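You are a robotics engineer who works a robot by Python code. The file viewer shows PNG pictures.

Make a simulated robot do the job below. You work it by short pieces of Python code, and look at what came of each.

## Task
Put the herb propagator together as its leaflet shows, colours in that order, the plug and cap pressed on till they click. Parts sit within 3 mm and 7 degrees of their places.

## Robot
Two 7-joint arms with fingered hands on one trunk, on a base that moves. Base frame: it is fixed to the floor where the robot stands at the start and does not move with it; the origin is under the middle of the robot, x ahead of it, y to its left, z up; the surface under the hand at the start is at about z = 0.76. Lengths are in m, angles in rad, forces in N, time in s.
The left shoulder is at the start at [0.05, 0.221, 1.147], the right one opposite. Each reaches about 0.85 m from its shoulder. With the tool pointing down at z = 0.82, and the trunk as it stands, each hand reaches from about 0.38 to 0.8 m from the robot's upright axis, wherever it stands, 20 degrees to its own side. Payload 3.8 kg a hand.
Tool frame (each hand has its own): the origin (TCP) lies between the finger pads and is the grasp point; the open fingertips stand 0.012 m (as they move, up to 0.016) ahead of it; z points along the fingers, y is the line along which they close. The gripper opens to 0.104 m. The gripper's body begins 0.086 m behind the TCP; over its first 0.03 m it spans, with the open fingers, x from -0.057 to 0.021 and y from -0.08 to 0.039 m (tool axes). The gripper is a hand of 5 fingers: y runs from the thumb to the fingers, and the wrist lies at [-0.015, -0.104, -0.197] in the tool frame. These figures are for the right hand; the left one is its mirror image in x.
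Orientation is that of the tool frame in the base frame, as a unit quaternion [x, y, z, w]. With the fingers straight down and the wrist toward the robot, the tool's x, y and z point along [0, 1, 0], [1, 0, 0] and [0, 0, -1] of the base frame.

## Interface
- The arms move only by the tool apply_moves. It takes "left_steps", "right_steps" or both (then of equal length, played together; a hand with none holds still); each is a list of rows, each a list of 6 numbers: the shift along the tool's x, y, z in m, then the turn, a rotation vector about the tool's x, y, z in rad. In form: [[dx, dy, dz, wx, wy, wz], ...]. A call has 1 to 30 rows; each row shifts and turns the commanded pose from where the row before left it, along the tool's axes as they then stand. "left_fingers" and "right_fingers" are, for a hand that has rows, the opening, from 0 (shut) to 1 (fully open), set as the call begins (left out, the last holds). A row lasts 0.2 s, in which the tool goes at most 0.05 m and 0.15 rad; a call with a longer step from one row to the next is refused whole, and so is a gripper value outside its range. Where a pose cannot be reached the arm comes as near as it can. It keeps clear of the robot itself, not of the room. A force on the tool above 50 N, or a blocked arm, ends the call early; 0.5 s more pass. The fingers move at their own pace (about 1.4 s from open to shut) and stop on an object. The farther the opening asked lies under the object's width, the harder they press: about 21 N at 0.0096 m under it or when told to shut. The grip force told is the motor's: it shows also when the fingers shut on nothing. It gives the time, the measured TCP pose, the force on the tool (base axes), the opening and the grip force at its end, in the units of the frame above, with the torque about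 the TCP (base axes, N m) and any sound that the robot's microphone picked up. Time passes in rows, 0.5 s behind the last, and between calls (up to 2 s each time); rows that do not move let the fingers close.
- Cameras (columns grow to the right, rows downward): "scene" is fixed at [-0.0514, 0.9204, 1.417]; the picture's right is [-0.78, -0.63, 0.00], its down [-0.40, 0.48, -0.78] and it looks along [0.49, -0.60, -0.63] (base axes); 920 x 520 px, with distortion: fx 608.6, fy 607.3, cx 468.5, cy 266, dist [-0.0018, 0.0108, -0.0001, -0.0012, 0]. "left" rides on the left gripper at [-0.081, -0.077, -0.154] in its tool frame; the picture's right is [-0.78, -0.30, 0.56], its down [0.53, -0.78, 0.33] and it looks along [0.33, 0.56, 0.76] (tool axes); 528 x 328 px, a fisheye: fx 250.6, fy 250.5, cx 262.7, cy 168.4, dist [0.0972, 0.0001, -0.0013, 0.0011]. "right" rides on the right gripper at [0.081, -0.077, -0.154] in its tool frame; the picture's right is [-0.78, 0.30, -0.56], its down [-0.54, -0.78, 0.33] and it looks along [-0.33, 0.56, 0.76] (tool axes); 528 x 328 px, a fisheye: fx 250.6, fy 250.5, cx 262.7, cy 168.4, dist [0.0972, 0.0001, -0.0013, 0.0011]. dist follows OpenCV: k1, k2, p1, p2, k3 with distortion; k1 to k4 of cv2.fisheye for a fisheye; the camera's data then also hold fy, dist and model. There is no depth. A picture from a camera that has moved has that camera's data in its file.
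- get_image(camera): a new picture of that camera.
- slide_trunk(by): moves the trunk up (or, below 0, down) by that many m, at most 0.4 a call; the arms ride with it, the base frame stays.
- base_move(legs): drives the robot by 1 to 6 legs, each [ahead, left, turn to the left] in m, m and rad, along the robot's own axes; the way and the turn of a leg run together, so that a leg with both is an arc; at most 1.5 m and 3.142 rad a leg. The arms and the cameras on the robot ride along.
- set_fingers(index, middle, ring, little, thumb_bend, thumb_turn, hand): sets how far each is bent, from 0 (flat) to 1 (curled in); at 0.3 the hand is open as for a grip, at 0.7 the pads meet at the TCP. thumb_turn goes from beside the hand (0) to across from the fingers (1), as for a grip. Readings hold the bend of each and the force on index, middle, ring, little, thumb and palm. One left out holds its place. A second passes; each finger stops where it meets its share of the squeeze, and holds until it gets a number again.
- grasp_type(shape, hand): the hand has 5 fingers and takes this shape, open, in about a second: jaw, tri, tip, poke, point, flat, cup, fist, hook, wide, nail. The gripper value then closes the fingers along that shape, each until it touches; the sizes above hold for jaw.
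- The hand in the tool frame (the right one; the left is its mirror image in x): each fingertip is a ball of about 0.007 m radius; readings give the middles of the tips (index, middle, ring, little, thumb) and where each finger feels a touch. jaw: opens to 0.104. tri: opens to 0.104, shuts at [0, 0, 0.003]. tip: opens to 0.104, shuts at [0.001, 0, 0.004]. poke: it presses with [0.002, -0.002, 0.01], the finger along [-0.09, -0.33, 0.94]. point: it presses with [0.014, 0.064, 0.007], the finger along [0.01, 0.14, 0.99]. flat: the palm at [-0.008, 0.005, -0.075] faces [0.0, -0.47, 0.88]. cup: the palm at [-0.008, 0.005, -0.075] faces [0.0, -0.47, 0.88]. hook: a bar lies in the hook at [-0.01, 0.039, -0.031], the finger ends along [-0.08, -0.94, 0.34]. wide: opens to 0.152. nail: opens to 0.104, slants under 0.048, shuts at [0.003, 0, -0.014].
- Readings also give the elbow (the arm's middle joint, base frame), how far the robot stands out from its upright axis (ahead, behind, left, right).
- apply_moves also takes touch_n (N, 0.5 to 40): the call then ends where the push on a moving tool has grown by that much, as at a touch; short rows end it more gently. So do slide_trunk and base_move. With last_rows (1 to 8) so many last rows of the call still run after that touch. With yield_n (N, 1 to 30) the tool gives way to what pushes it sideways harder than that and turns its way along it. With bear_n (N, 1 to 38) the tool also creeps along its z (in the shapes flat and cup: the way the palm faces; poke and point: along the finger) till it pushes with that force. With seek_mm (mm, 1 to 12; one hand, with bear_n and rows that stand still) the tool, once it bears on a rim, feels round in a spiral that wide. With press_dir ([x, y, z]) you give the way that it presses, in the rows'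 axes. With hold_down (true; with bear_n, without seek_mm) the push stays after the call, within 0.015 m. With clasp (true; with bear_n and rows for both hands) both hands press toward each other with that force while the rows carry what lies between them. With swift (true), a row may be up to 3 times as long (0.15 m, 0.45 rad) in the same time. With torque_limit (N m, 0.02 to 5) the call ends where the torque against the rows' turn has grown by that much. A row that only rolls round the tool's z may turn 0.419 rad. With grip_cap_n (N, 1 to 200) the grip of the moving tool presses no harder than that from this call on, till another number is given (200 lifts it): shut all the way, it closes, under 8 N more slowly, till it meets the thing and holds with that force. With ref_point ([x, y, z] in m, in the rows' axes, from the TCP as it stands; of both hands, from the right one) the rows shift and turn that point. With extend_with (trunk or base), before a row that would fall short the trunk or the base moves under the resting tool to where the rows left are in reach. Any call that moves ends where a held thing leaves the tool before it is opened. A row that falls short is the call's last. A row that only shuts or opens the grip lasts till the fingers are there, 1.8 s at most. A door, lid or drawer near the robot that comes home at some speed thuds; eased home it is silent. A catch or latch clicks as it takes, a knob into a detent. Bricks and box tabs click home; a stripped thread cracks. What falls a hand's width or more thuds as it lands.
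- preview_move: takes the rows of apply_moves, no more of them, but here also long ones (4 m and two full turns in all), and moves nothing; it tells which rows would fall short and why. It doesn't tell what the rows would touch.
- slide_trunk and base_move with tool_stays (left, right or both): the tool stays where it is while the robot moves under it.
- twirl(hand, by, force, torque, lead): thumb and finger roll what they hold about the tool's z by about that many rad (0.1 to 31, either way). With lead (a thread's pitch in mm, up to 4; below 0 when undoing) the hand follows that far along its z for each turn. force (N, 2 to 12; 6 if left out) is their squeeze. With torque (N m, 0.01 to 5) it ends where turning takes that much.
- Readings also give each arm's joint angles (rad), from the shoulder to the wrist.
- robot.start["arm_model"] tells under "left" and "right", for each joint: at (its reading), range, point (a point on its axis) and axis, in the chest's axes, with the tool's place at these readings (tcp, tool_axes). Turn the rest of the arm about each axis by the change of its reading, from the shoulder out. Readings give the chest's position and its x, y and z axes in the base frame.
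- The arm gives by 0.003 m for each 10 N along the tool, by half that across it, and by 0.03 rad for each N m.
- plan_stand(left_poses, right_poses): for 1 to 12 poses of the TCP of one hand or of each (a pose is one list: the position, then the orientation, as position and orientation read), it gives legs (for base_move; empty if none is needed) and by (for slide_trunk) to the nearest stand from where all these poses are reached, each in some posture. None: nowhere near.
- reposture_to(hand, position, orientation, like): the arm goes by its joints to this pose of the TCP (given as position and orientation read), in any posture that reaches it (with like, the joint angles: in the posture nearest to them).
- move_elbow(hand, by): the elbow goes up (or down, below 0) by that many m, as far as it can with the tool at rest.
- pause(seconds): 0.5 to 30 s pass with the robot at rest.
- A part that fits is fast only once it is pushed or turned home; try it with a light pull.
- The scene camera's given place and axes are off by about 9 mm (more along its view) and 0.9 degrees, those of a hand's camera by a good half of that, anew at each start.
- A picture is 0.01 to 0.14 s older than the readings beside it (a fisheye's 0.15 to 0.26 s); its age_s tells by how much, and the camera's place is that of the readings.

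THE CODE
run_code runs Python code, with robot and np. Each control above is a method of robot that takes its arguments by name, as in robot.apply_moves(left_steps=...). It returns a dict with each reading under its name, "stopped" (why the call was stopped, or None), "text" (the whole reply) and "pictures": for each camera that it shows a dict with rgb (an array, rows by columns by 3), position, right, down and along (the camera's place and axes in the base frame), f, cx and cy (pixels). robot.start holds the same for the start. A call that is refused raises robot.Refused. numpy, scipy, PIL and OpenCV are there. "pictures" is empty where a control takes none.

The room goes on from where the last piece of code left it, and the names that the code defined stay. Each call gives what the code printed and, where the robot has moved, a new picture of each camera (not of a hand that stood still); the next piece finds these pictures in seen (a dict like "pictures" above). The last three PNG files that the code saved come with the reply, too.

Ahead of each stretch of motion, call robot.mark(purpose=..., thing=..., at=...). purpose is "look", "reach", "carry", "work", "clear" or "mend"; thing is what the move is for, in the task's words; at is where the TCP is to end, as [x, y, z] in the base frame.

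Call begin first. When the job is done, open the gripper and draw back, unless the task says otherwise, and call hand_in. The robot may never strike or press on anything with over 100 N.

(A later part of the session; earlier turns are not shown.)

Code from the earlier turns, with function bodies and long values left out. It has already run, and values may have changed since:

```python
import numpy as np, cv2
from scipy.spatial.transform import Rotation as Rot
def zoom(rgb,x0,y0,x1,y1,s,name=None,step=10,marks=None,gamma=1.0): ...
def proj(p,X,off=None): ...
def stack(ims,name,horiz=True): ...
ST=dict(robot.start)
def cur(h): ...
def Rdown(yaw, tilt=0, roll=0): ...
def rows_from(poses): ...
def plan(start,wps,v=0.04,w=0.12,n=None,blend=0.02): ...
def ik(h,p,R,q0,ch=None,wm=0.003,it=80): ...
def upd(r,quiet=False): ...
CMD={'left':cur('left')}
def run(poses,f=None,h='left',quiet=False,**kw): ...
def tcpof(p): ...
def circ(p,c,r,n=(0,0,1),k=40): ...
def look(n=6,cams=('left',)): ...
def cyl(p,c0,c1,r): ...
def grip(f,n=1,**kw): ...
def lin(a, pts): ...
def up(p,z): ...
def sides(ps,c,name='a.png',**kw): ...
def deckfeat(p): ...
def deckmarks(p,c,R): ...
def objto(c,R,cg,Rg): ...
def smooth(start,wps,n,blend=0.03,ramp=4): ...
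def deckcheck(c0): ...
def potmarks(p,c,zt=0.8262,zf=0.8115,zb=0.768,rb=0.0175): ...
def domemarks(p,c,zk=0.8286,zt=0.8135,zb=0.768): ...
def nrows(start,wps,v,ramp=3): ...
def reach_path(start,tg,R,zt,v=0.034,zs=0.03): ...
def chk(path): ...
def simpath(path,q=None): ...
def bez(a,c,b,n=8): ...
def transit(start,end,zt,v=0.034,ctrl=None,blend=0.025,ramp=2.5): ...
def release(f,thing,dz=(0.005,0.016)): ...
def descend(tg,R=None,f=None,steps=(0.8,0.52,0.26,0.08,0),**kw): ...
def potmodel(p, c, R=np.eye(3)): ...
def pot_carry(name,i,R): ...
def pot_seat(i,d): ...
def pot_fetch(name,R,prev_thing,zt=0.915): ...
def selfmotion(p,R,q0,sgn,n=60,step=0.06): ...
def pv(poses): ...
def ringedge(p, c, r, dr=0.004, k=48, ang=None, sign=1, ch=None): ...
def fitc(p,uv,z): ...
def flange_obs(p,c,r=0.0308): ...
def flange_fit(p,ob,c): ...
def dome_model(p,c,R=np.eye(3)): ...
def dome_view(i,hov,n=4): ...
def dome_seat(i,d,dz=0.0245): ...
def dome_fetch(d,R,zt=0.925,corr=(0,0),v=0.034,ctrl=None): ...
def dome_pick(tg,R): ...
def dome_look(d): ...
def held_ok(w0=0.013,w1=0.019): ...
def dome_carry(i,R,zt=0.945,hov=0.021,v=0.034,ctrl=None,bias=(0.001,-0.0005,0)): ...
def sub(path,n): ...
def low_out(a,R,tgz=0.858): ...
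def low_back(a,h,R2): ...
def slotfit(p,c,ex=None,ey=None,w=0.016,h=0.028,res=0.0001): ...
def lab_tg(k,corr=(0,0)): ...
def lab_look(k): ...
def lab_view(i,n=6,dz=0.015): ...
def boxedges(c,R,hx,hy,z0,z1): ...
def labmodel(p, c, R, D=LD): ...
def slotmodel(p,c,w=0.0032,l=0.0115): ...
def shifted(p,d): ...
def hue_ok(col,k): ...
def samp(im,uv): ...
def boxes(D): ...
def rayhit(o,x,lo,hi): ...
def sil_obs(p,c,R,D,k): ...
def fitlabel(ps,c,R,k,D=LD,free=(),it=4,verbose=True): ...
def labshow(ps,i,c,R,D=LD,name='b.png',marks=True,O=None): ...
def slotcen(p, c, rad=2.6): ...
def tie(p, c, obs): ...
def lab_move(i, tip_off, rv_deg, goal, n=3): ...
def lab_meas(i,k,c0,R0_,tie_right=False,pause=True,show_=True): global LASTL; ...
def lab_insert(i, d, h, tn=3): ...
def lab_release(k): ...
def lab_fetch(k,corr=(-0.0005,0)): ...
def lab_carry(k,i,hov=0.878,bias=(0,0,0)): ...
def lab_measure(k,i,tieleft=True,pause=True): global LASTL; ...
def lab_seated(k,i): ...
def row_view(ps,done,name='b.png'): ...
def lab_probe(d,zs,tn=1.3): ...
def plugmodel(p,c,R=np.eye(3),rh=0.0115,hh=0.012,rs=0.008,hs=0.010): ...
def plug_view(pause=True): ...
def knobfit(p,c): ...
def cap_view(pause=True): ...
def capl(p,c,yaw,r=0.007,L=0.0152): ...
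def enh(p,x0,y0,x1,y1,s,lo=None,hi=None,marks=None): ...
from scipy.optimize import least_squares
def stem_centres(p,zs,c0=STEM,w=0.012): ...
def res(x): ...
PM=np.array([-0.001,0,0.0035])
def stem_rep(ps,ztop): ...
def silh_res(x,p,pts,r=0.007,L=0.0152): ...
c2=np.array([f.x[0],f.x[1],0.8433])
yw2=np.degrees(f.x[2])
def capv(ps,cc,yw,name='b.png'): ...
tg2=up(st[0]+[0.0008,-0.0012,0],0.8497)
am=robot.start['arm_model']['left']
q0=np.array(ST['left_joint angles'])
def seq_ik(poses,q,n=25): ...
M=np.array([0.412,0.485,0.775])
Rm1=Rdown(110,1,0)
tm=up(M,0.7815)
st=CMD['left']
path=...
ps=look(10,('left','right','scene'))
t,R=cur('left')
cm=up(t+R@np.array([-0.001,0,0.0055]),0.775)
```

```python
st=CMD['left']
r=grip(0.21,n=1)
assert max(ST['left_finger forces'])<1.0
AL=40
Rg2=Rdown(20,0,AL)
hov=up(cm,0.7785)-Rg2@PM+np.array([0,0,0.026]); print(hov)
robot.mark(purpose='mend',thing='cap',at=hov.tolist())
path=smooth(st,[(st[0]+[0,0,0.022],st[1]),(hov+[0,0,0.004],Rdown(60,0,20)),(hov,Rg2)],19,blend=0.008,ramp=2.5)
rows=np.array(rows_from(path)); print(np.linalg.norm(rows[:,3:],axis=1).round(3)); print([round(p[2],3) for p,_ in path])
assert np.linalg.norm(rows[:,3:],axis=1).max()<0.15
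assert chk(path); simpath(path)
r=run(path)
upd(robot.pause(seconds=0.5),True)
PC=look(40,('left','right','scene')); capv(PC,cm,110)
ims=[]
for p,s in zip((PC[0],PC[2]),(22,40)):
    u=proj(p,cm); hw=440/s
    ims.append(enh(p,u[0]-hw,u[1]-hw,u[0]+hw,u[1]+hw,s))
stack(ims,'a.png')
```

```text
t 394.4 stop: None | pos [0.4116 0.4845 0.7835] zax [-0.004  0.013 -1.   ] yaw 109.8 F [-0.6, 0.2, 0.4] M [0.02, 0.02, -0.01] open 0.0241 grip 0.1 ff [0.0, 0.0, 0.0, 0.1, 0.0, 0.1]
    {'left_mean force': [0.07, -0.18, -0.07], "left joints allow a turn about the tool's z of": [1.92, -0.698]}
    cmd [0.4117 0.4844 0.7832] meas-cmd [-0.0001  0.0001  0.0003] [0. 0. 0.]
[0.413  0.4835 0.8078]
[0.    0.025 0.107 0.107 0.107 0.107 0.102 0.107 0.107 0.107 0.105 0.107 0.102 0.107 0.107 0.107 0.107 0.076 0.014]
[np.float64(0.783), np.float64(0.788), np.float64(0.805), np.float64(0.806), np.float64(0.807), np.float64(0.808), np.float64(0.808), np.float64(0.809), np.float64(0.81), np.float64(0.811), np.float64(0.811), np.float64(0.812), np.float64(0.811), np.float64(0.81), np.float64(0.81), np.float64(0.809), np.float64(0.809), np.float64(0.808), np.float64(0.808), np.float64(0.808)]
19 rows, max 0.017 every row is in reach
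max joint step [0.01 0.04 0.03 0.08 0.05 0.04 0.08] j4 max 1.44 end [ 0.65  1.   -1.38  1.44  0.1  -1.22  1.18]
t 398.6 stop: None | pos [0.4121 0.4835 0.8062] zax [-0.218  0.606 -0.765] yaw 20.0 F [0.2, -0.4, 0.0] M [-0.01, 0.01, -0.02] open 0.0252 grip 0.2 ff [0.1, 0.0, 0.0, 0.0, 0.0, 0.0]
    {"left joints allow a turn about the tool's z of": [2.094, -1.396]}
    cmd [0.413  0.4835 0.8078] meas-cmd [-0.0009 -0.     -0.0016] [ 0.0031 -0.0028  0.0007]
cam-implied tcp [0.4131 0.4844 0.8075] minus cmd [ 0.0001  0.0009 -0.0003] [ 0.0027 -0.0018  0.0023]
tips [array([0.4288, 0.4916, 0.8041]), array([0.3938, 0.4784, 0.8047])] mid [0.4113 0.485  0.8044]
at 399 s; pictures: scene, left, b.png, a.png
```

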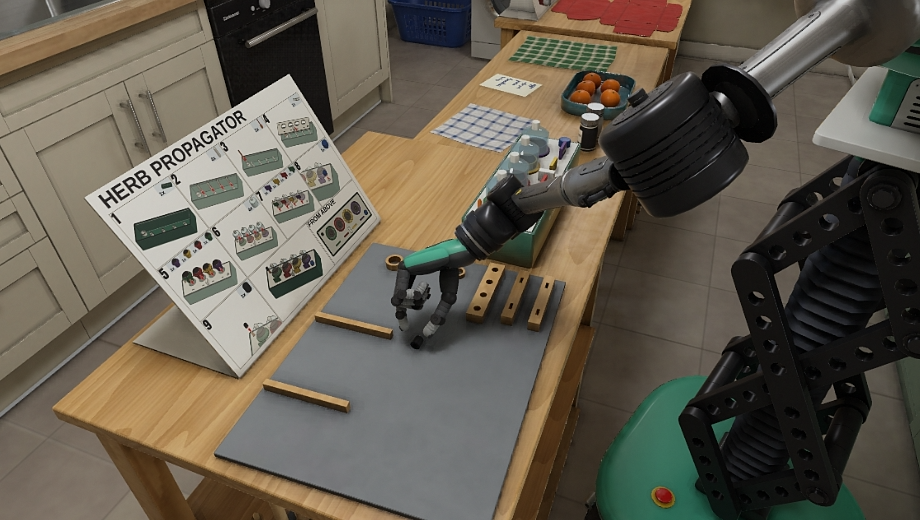

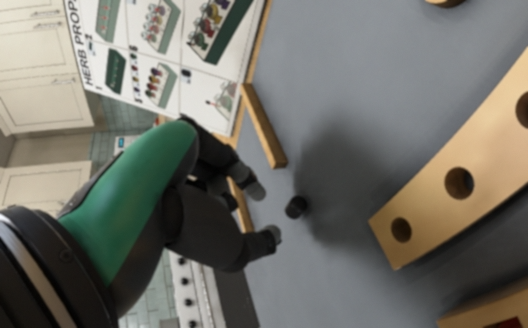

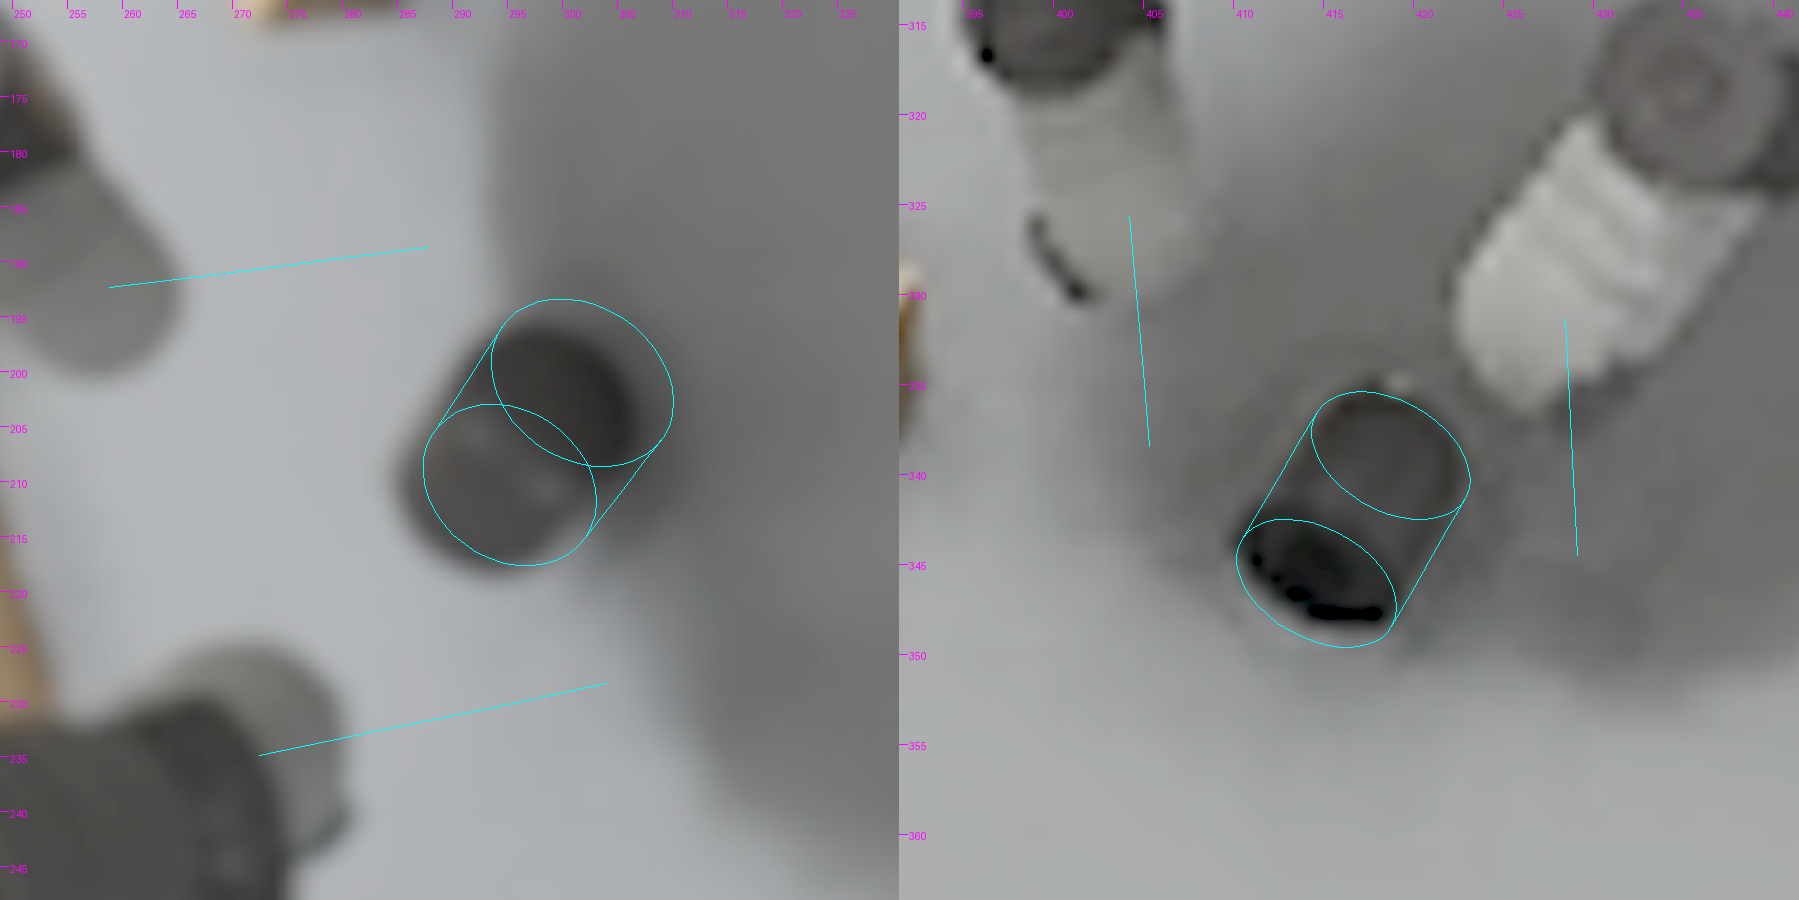

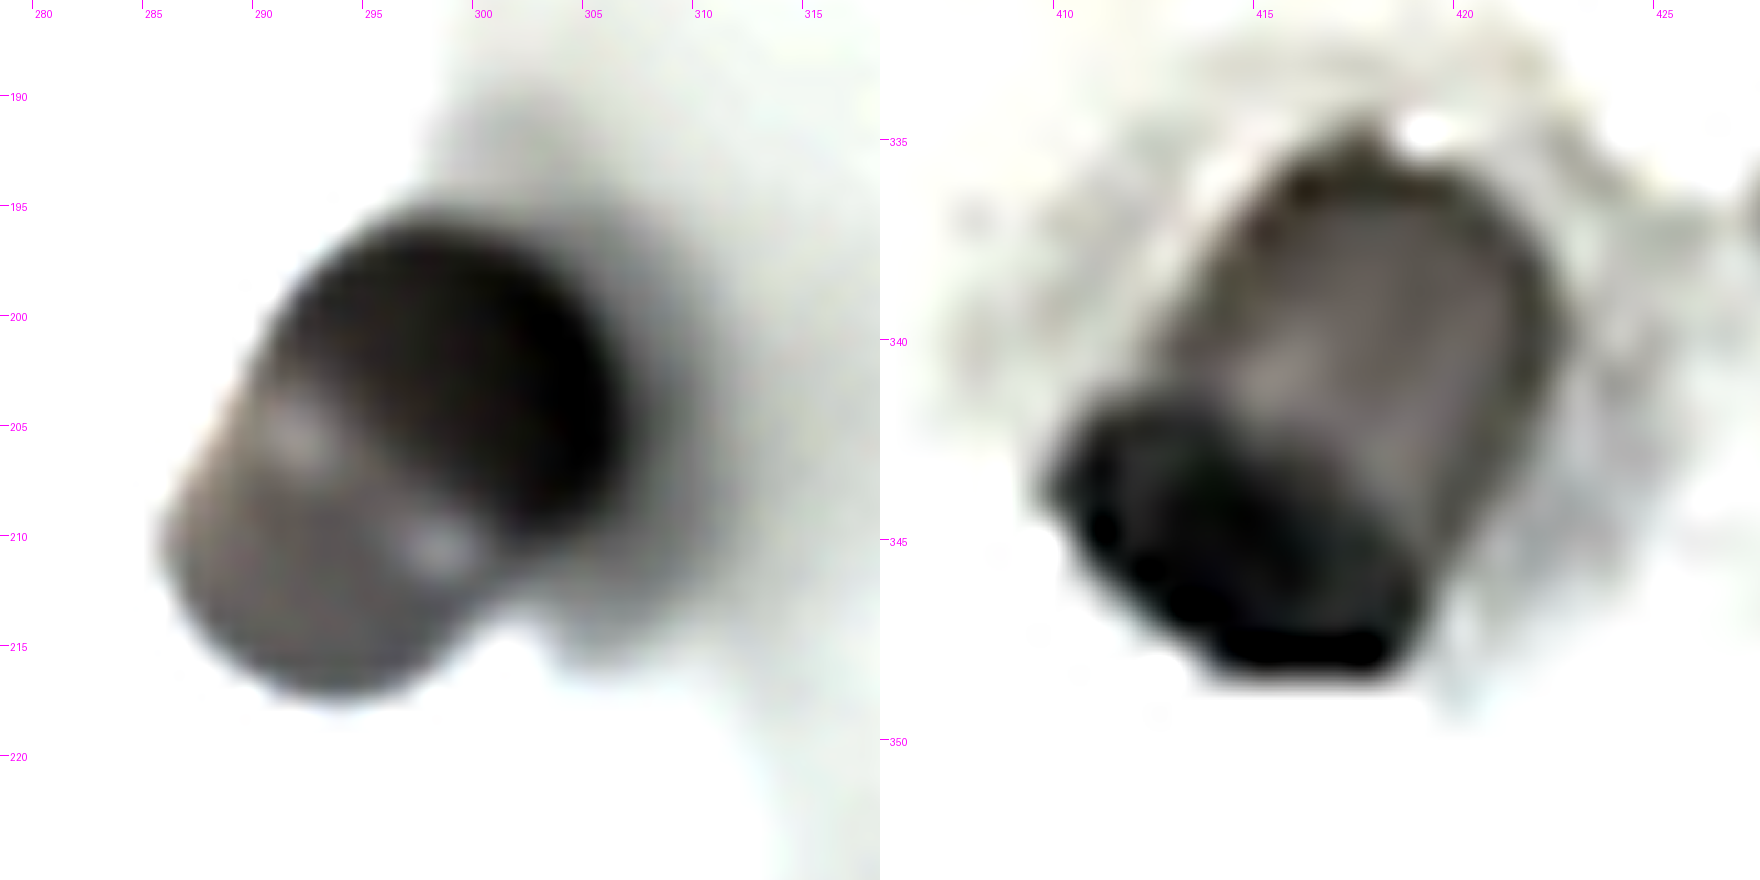

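```python
pl,psn=PC[0],PC[2]
g=psn['rgb'].astype(float).mean(2); print(g[340:351,409:422].round(0).astype(int))
g=pl['rgb'].astype(float).mean(2); print(g[195:212,290:308].round(0).astype(int))
def silh(x,p,pts):
    cc=x[:3]; a=np.array([np.cos(x[3]),np.sin(x[3]),0]); r=x[4]; L=x[5]
    P_=np.vstack([circ(p,cc+a*L/2,r,a,k=90),circ(p,cc-a*L/2,r,a,k=90)]).astype(np.float32)
    H=cv2.convexHull(P_); return np.array([cv2.pointPolygonTest(H,(float(u),float(v)),True) for u,v in pts])
ptsL=[(285,210),(286.5,205.5),(289.5,200.5),(292,197.2),(297.5,195.3),(303,196.8),(306.3,200.5),(307.3,205),(305.5,209),(301.5,213.5),(298,217.3),(293.5,218.6),(289,217),(286,213.8)]
ptsS=[(409.6,343.8),(411.5,340.6),(414.2,337),(417,335.3),(420.5,335.9),(422.8,339.5),(421.5,343),(419.7,346.8),(417.5,348.7),(414,348.4),(411,346.3)]
for zf in (0.775,0.777):
    f=least_squares(lambda x:np.r_[silh(x,pl,ptsL)*0.8,silh(x,psn,ptsS)*1.0,(x[2]-zf)*3000,(x[4]-0.007)*1000,(x[5]-0.0152)*1000],[0.412,0.485,zf,np.radians(110),0.007,0.0152],diff_step=1e-3,x_scale=[1e-3,1e-3,1e-3,.1,1e-3,1e-3])
    print(f.x,np.degrees(f.x[3]),f.fun.round(1))
    for p,pts in((pl,ptsL),(psn,ptsS)):
        f1=least_squares(lambda x:np.r_[silh(x,p,pts),(x[2]-zf)*30000,(x[4]-0.007)*2000,(x[5]-0.0152)*2000],[0.412,0.485,zf,np.radians(110),0.007,0.0152],diff_step=1e-3,x_scale=[1e-3,1e-3,1e-3,.1,1e-3,1e-3]); print('  ',p['cam'],f1.x,np.degrees(f1.x[3]))
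stack([enh(pl,283,190,313,220,28,lo=8,hi=35),enh(psn,406,332,426,352,42,lo=4,hi=30)],'a.png')
```

```text
[[38 36 38 32 19 15 18 22 20 18 17 19 17]
 [41 40 35 27 18 17 24 24 20 18 19 19 16]
 [41 38 17 10  9 11 19 19 20 20 21 18 15]
 [44 26  5  9  8  5 10 12 15 22 21 17 16]
 [45 19  5  8  4  2  3  7 11 17 20 15 22]
 [47 47  4  6  3  3  2  4  8  9 17 18 31]
 [57 57 29  5  2  2  4  3  7  9 11 28 32]
 [62 64 64 32  6  1  3  6  8  7 12 39 35]
 [75 62 73 69 52 16  0  0  1  1 29 39 41]
 [87 80 73 76 79 68 67 51 48 50 51 40 45]
 [90 87 78 75 74 69 68 66 65 66 54 51 55]]
[[117 113 105  91  74  58  46  38  34  33  34  35  35  35  34  34  35  38]
 [115 106  92  74  54  38  28  23  21  22  24  26  28  29  30  31  31  34]
 [110  93  72  49  32  21  16  13  12  13  14  15  18  22  25  28  29  31]
 [100  75  48  28  17  14  13  12  11  11  10  10  11  14  19  24  28  30]
 [ 84  54  29  17  14  13  13  12  12  11  10   9   8   9  13  19  25  28]
 [ 66  37  20  15  14  13  13  13  12  11  10   9   8   7   8  13  21  26]
 [ 49  27  18  16  15  14  13  13  12  11  10  10   8   7   6   9  16  23]
 [ 38  24  20  18  16  14  13  13  12  11  10  10   9   8   6   7  12  20]
 [ 32  25  24  21  18  16  14  13  12  12  11  10   9   8   7   6  10  17]
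 [ 31  29  28  25  21  18  15  14  13  12  11  10   9   8   7   6   9  16]
 [ 31  32  32  29  24  20  17  15  13  12  11  10  10   9   7   7   9  15]
 [ 30  31  33  31  26  23  20  17  15  13  12  11  10   9   8   7   9  15]
 [ 27  27  29  28  26  24  22  19  17  15  13  12  10   9   8   8  11  17]
 [ 25  24  25  25  24  23  23  22  21  18  15  13  11   9   9  10  14  19]
 [ 24  23  23  22  22  23  24  25  25  24  20  16  13  11  12  14  17  21]
 [ 25  23  23  22  22  23  25  28  30  30  25  20  16  16  17  20  22  24]
 [ 25  24  23  22  22  22  24  27  31  31  27  23  21  22  24  25  25  26]]
[0.4122 0.4867 0.7757 1.8808 0.007  0.015 ] 107.76066788251215 [-0.6 -0.3 -0.7 -0.6  0.6  0.7  0.9  0.8  0.4  0.4  0.2 -0.4 -0.7 -0.7 -0.  -0.2  0.1 -0.6 -1.3 -0.6  0.1 -0.4  0.4  1.3  1.1  2.2  0.  -0.2]
   left [0.4123 0.4899 0.775  1.8876 0.0071 0.0152] 108.1502494497362
   scene [0.4134 0.4843 0.775  1.8791 0.007  0.0152] 107.66547247573904
[0.4119 0.4859 0.7771 1.8829 0.007  0.0149] 107.88431907933166 [ 0.1  0.  -0.3 -0.2  0.3  0.1  0.1  0.1 -0.   0.1  0.1  0.  -0.   0.  -0.3 -0.2  0.1  0.2 -0.3  0.1 -0.  -0.5  0.1  0.3  0.2  0.2 -0.  -0.3]
   left [0.412  0.4862 0.777  1.8841 0.0069 0.0151] 107.94833299252484
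   scene [0.412  0.4857 0.777  1.8794 0.007  0.0152] 107.68062930891053
at 399 s; pictures: a.png
```

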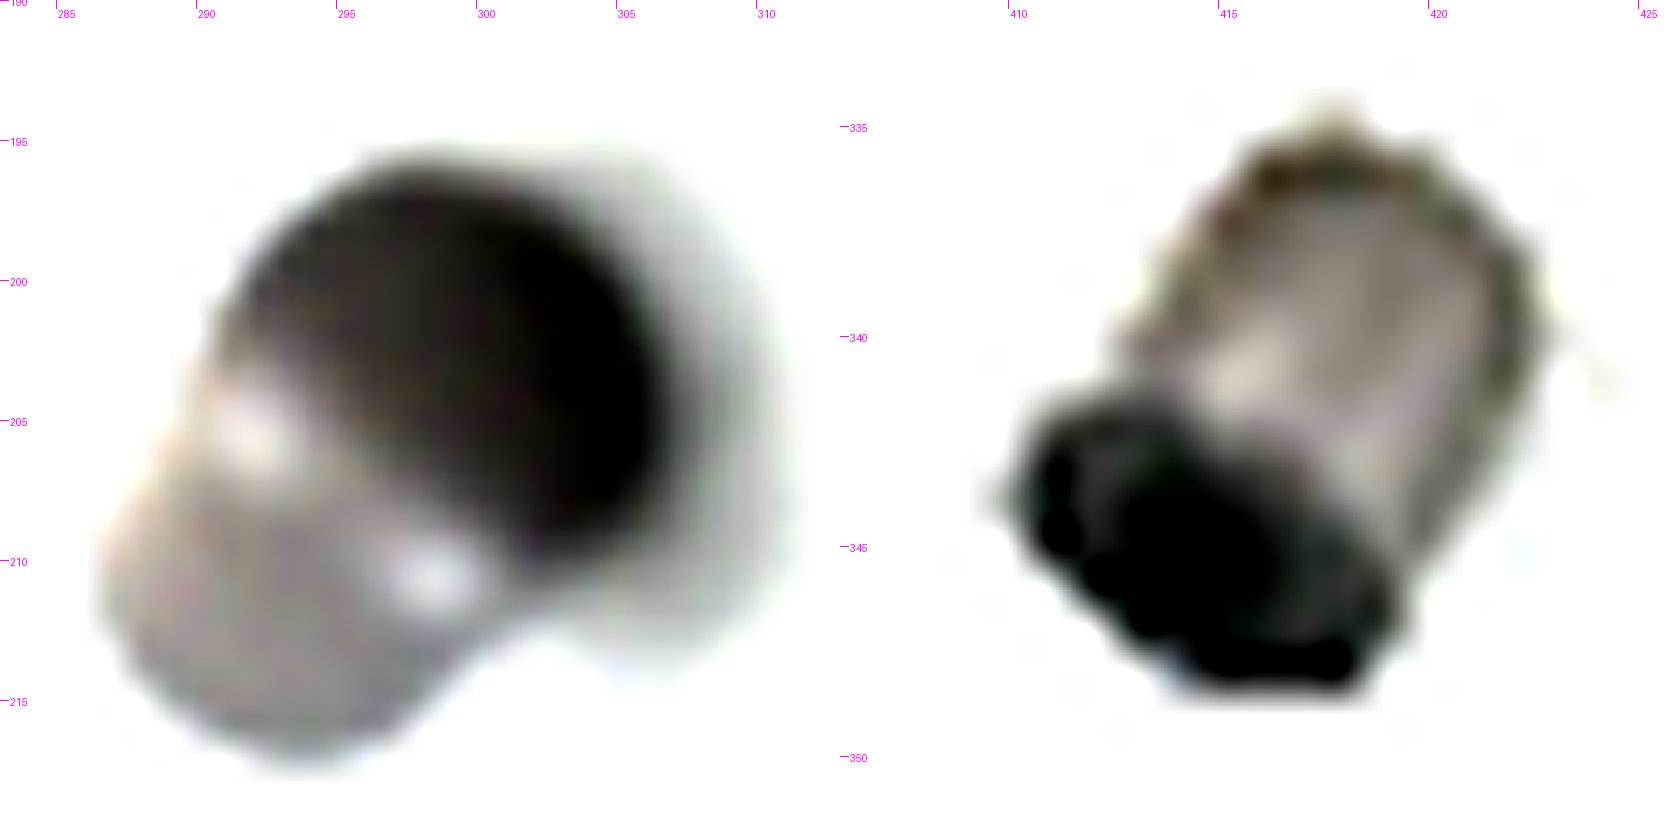

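```python
cm=np.array([0.4120,0.4859,0.777]); ywm=107.9; am_=np.array([np.cos(np.radians(ywm)),np.sin(np.radians(ywm)),0])
Rg2=Rdown(ywm-90,0,AL); PM2=np.array([-0.0005,-0.0005,0.0032])
pc=cm-am_*0.0012
tg=pc-Rg2@PM2; print(tg)
robot.mark(purpose='reach',thing='cap',at=(tg+[0,0,0.002]).tolist())
st=CMD['left']
path=[st,(tg+[0,0,0.024],Rg2),(tg+[0,0,0.016],Rg2),(tg+[0,0,0.009],Rg2),(tg+[0,0,0.005],Rg2),(tg+[0,0,0.002],Rg2),(tg+[0,0,0.0],Rg2)]
r=run(path,f=0.195,touch_n=2.0)
upd(robot.pause(seconds=0.5),True); print(ST['left_position'],ST['left_mean force'],ST.get('left_touch'))
ps=look(10,('left','right','scene')); capv(ps,cm,ywm)
```

```text
[0.4134 0.4833 0.7798]
t 401.2 stop: stopped in row 6 (left hand): the force on the tool changed by as much as was asked; the commanded pose now lies on the row's line, as far along as the tool got | pos [0.414  0.4841 0.7813] zax [-0.198  0.613 -0.765] yaw 18.0 F [0.3, -0.5, 1.1] M [-0.02, -0.01, 0.02] open 0.0207 grip 0.0 ff [0.0, 0.0, 0.0, 0.0, 0.1, 0.1]
    {"left joints allow a turn about the tool's z of": [1.92, -1.222], 'stopped in row 6 (left hand)': "the force on the tool changed by as much as was asked; the commanded pose now lies on the row's line, as far along as the tool got"}
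    cmd [0.414  0.4841 0.7813] meas-cmd [0. 0. 0.] [0. 0. 0.]
[0.4141, 0.4842, 0.7814] [-0.04, -0.12, 0.31] [[-0.0011, 0.0064, 0.0032], None, None, None, [-0.0004, -0.01, 0.0024]]
cam-implied tcp [0.4137 0.4849 0.7817] minus cmd [-0.0003  0.0008  0.0004] [ 0.0014 -0.002  -0.0002]
tips [array([0.4297, 0.4921, 0.7783]), array([0.3963, 0.4797, 0.7791])] mid [0.413  0.4859 0.7787]
at 402 s; pictures: scene, left, b.png
```

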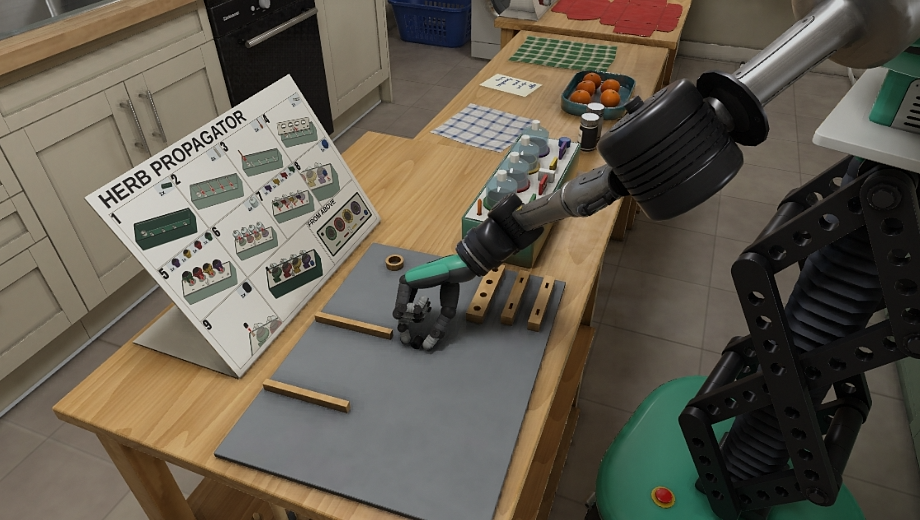

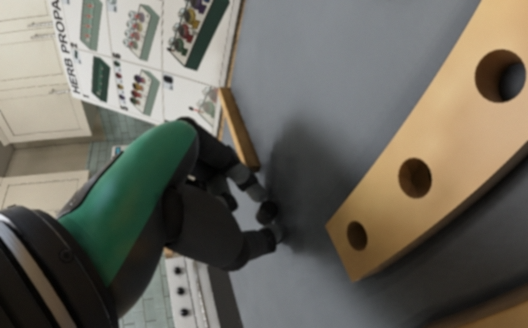

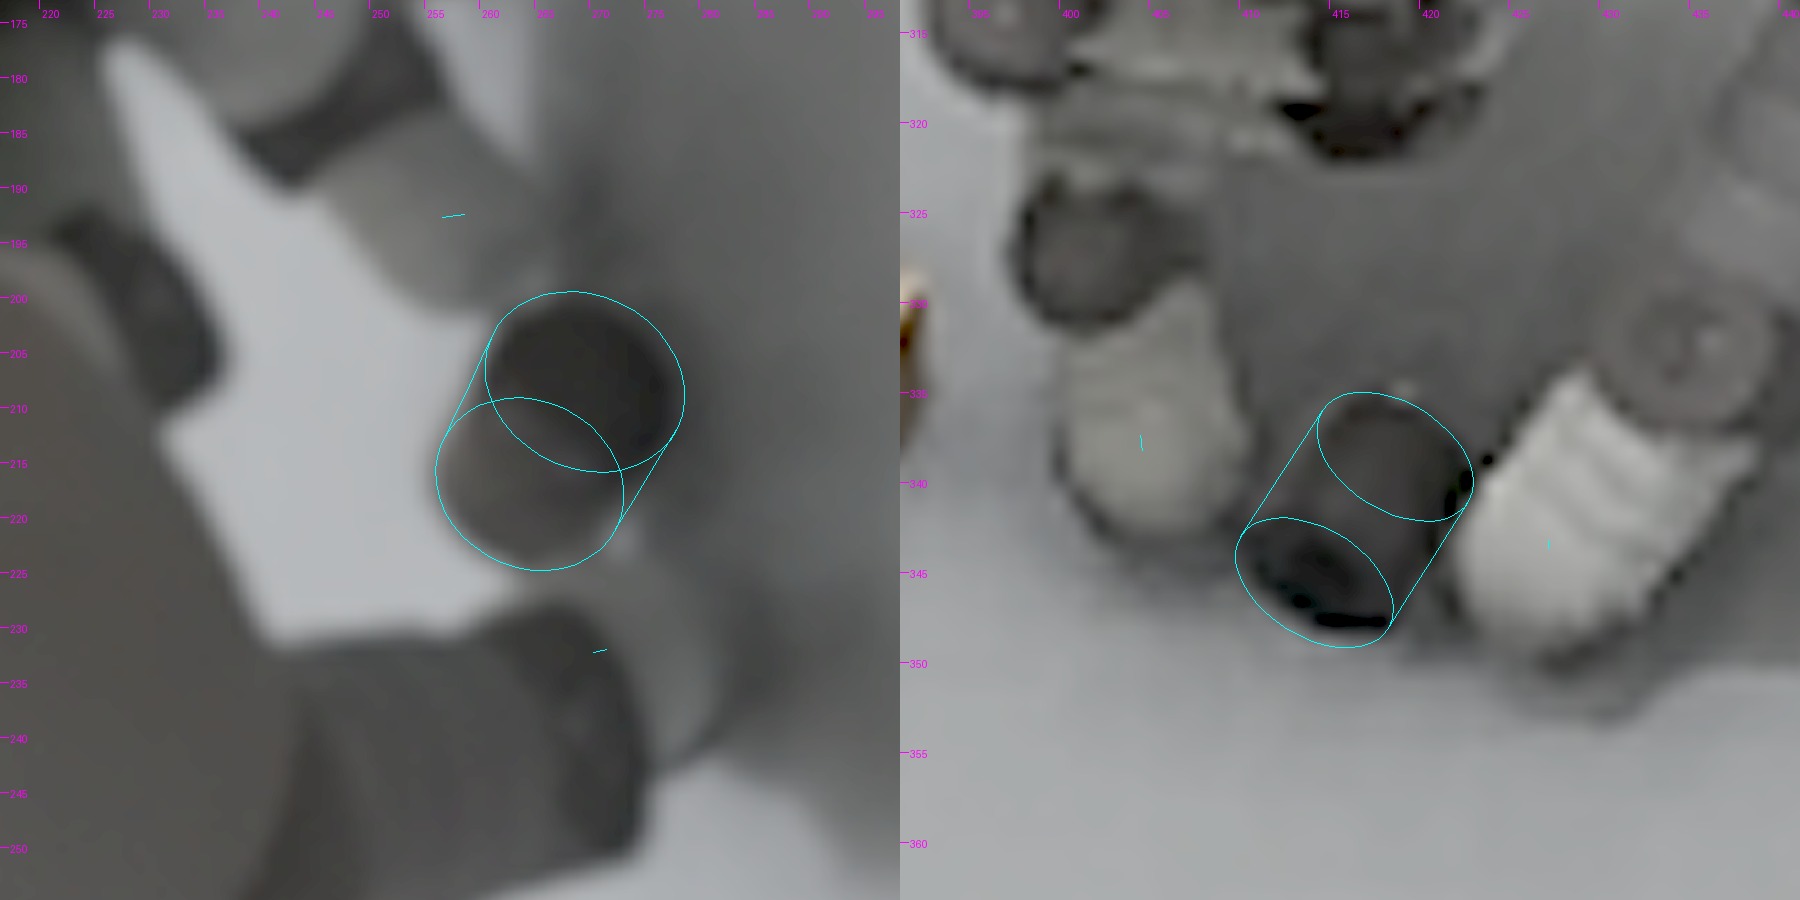

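```python
r=grip(0.0,n=2,grip_cap_n=5)
upd(robot.pause(seconds=0.5),True); print(ST['left_position'],ST['left_mean force'],ST.get('left_touch'),ST['left_fingertips'][0],ST['left_fingertips'][4])
PD=look(20,('left','right','scene')); capv(PD,cm,ywm)
```

```text
t 402.8 stop: None | pos [0.414  0.4843 0.7814] zax [-0.195  0.613 -0.765] yaw 17.9 F [0.0, 0.0, 0.2] M [0.0, -0.02, -0.03] open 0.0105 grip 3.2 ff [2.7, 0.0, 0.1, 0.1, 2.7, 0.0]
    {'left_mean force': [0.22, -0.03, 0.21], 'left_touch': [[-0.0006, 0.0067, 0.004], None, None, None, [-0.0005, -0.0084, 0.0027]], "left joints allow a turn about the tool's z of": [1.92, -1.222]}
    cmd [0.414  0.4841 0.7813] meas-cmd [0.     0.0002 0.0001] [ 0.0004 -0.0026 -0.001 ]
[0.4141, 0.4842, 0.7814] [-0.27, 0.14, -0.03] [[-0.0008, 0.007, 0.004], None, None, None, [-0.0006, -0.0078, 0.0024]] [-0.0011, 0.0121, 0.0042] [0.0005, -0.0137, 0.0027]
cam-implied tcp [0.4137 0.4848 0.7816] minus cmd [-0.0003  0.0007  0.0003] [ 0.0014 -0.002  -0.0002]
tips [array([0.4251, 0.4897, 0.7775]), array([0.4004, 0.482 , 0.7796])] mid [0.4127 0.4859 0.7786]
at 403 s; pictures: scene, left, b.png
```

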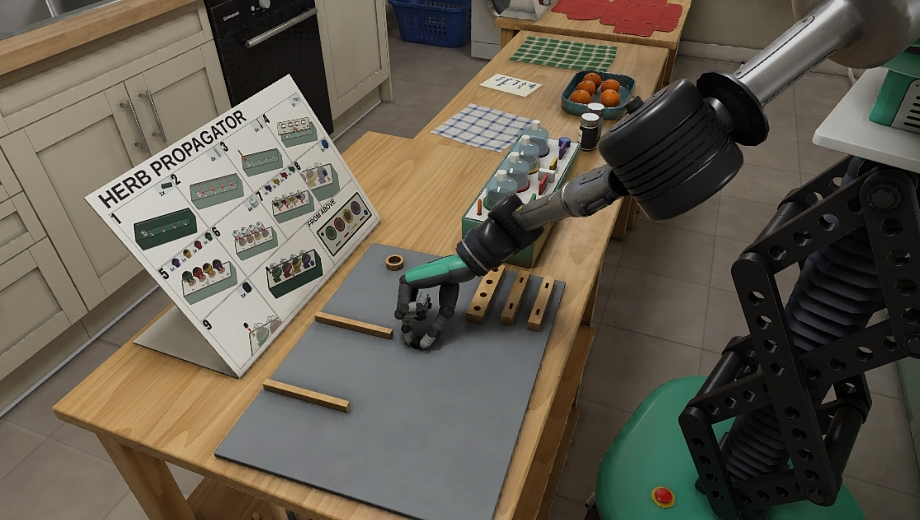

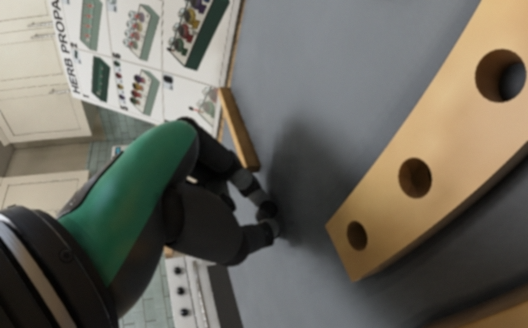

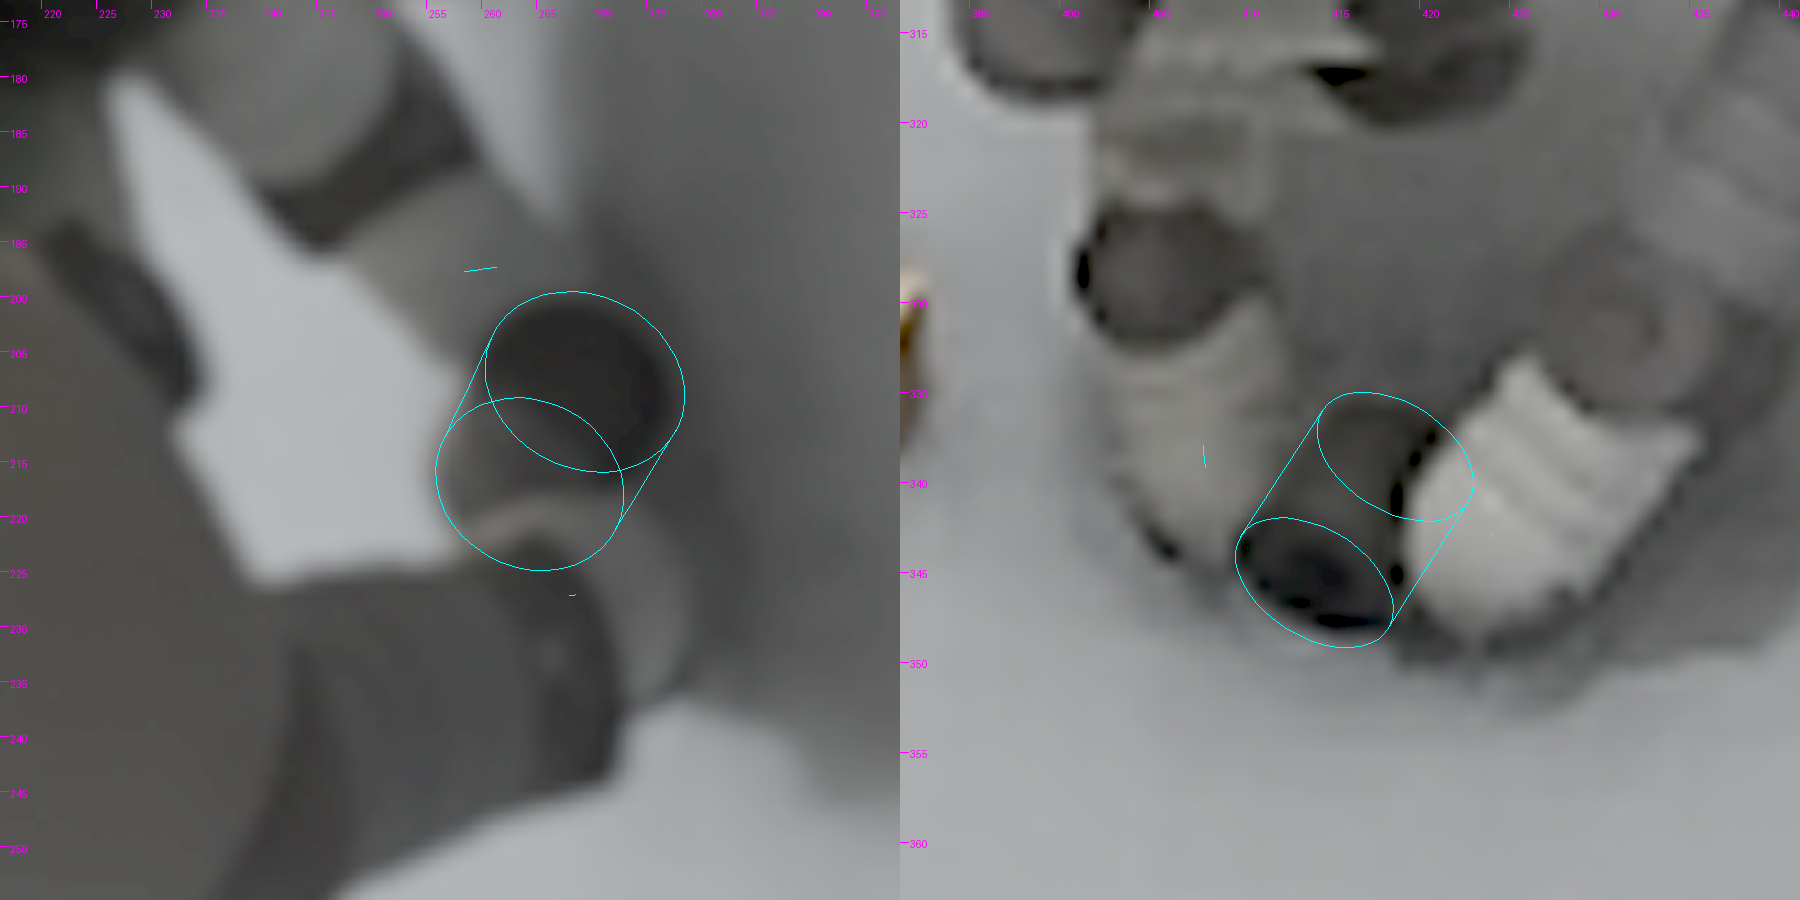

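```python
held_ok(0.012,0.018)
t,R=tcpof(PD[0]); capT=R.T@(cm-t); capA=R.T@(-am_); print(capT,capA)
# hand orientation that makes the cap upright
def Rcap(yaw):
    R0_=Rdown(yaw,0,AL-90); v=R0_@capA; ax=np.cross(v,[0,0,1.]); return Rot.from_rotvec(ax/np.linalg.norm(ax)*np.arcsin(np.linalg.norm(ax))).as_matrix()@R0_
Rc3=Rcap(14); STEM2=np.array([0.4965,0.2356,0.8672])
hov=STEM2+[0,0,0.0076+0.012]-Rc3@capT; print(hov)
robot.mark(purpose='carry',thing='cap',at=(hov-[0,0,0.021]).tolist())
st=CMD['left']
path=smooth(st,[(st[0]+[0,0,0.03],st[1]),(np.array([0.435,0.43,0.875]),Rdown(17,0,8)),(np.array([0.490,0.262,0.908]),Rdown(14,0,-46)),(up(hov,0.905),Rc3),(hov,Rc3)],21,blend=0.015,ramp=3)
rows=np.array(rows_from(path)); print(np.linalg.norm(rows[:,3:],axis=1).max())
print(np.array([p+R@np.array([-0.081,-0.077,-0.154]) for p,R in path[::3]]).round(3))
assert chk(path); simpath(path)
r=run(path)
held_ok(0.012,0.018)
upd(robot.pause(seconds=0.5),True)
def capst(name='b.png'):
    ps=look(12,('left','right','scene')); t,R=tcpof(ps[0]); cc=t+R@capT; a=R@capA
    print('cap centre',cc,'axis',a,'bottom',cc-a*0.0076)
    ims=[]
    for p,s in zip(ps,(9,14,12)):
        u=proj(p,STEM2+[0,0,0.004]); hw=310/s
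        ims.append(zoom(p['rgb'],u[0]-hw,u[1]-hw*1.2,u[0]+hw,u[1]+hw*1.2,s,gamma=0.5,step=5,marks=cyl(p,cc-a*0.0076,cc+a*0.0076,0.007)+cyl(p,up(STEM2,0.8363),STEM2-[0,0,0.004],0.00325)))
    stack(ims,name); sides(ps,STEM2,'a.png',w=0.044,z0=-0.036,z1=0.036,res=0.00008); return ps
PE=capst()
```

```text
[-0.0017 -0.0013  0.0045] [-0.7644 -0.0014 -0.6447]
[0.4966 0.2403 0.8884]
0.09455544993595541
[[0.39  0.307 0.847]
 [0.391 0.305 0.895]
 [0.392 0.304 0.967]
 [0.392 0.308 1.025]
 [0.395 0.302 1.055]
 [0.398 0.299 1.071]
 [0.402 0.297 1.074]
 [0.406 0.285 1.05 ]]
21 rows, max 0.023 every row is in reach
max joint step [0.15 0.06 0.2  0.09 0.13 0.12 0.06] j4 max 1.76 end [ 0.9   1.12 -1.65  1.52  1.14  0.16  1.2 ]
t 407.8 stop: None | pos [0.4976 0.2408 0.888 ] zax [ 0.184 -0.743 -0.643] yaw 14.1 F [-0.8, -0.2, -0.3] M [0.03, 0.01, -0.02] open 0.0104 grip 2.9 ff [2.7, 0.0, 0.0, 0.1, 2.8, 0.0]
    {'left_touch': [[-0.0023, 0.0066, 0.0037], None, None, None, [-0.001, -0.008, 0.0029]], "left joints allow a turn about the tool's z of": [1.396, 0.0]}
    cmd [0.4966 0.2403 0.8884] meas-cmd [ 0.001   0.0005 -0.0004] [-0.0023  0.0014  0.0012]
cam-implied tcp [0.4966 0.2408 0.8886] minus cmd [-0.      0.0005  0.0002] [ 0.0015  0.0001 -0.0006]
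cap centre [0.4965 0.2361 0.887 ] axis [ 0.0001 -0.0015  1.    ] bottom [0.4965 0.2361 0.8794]
at 408 s; pictures: scene, left, b.png, a.png
```

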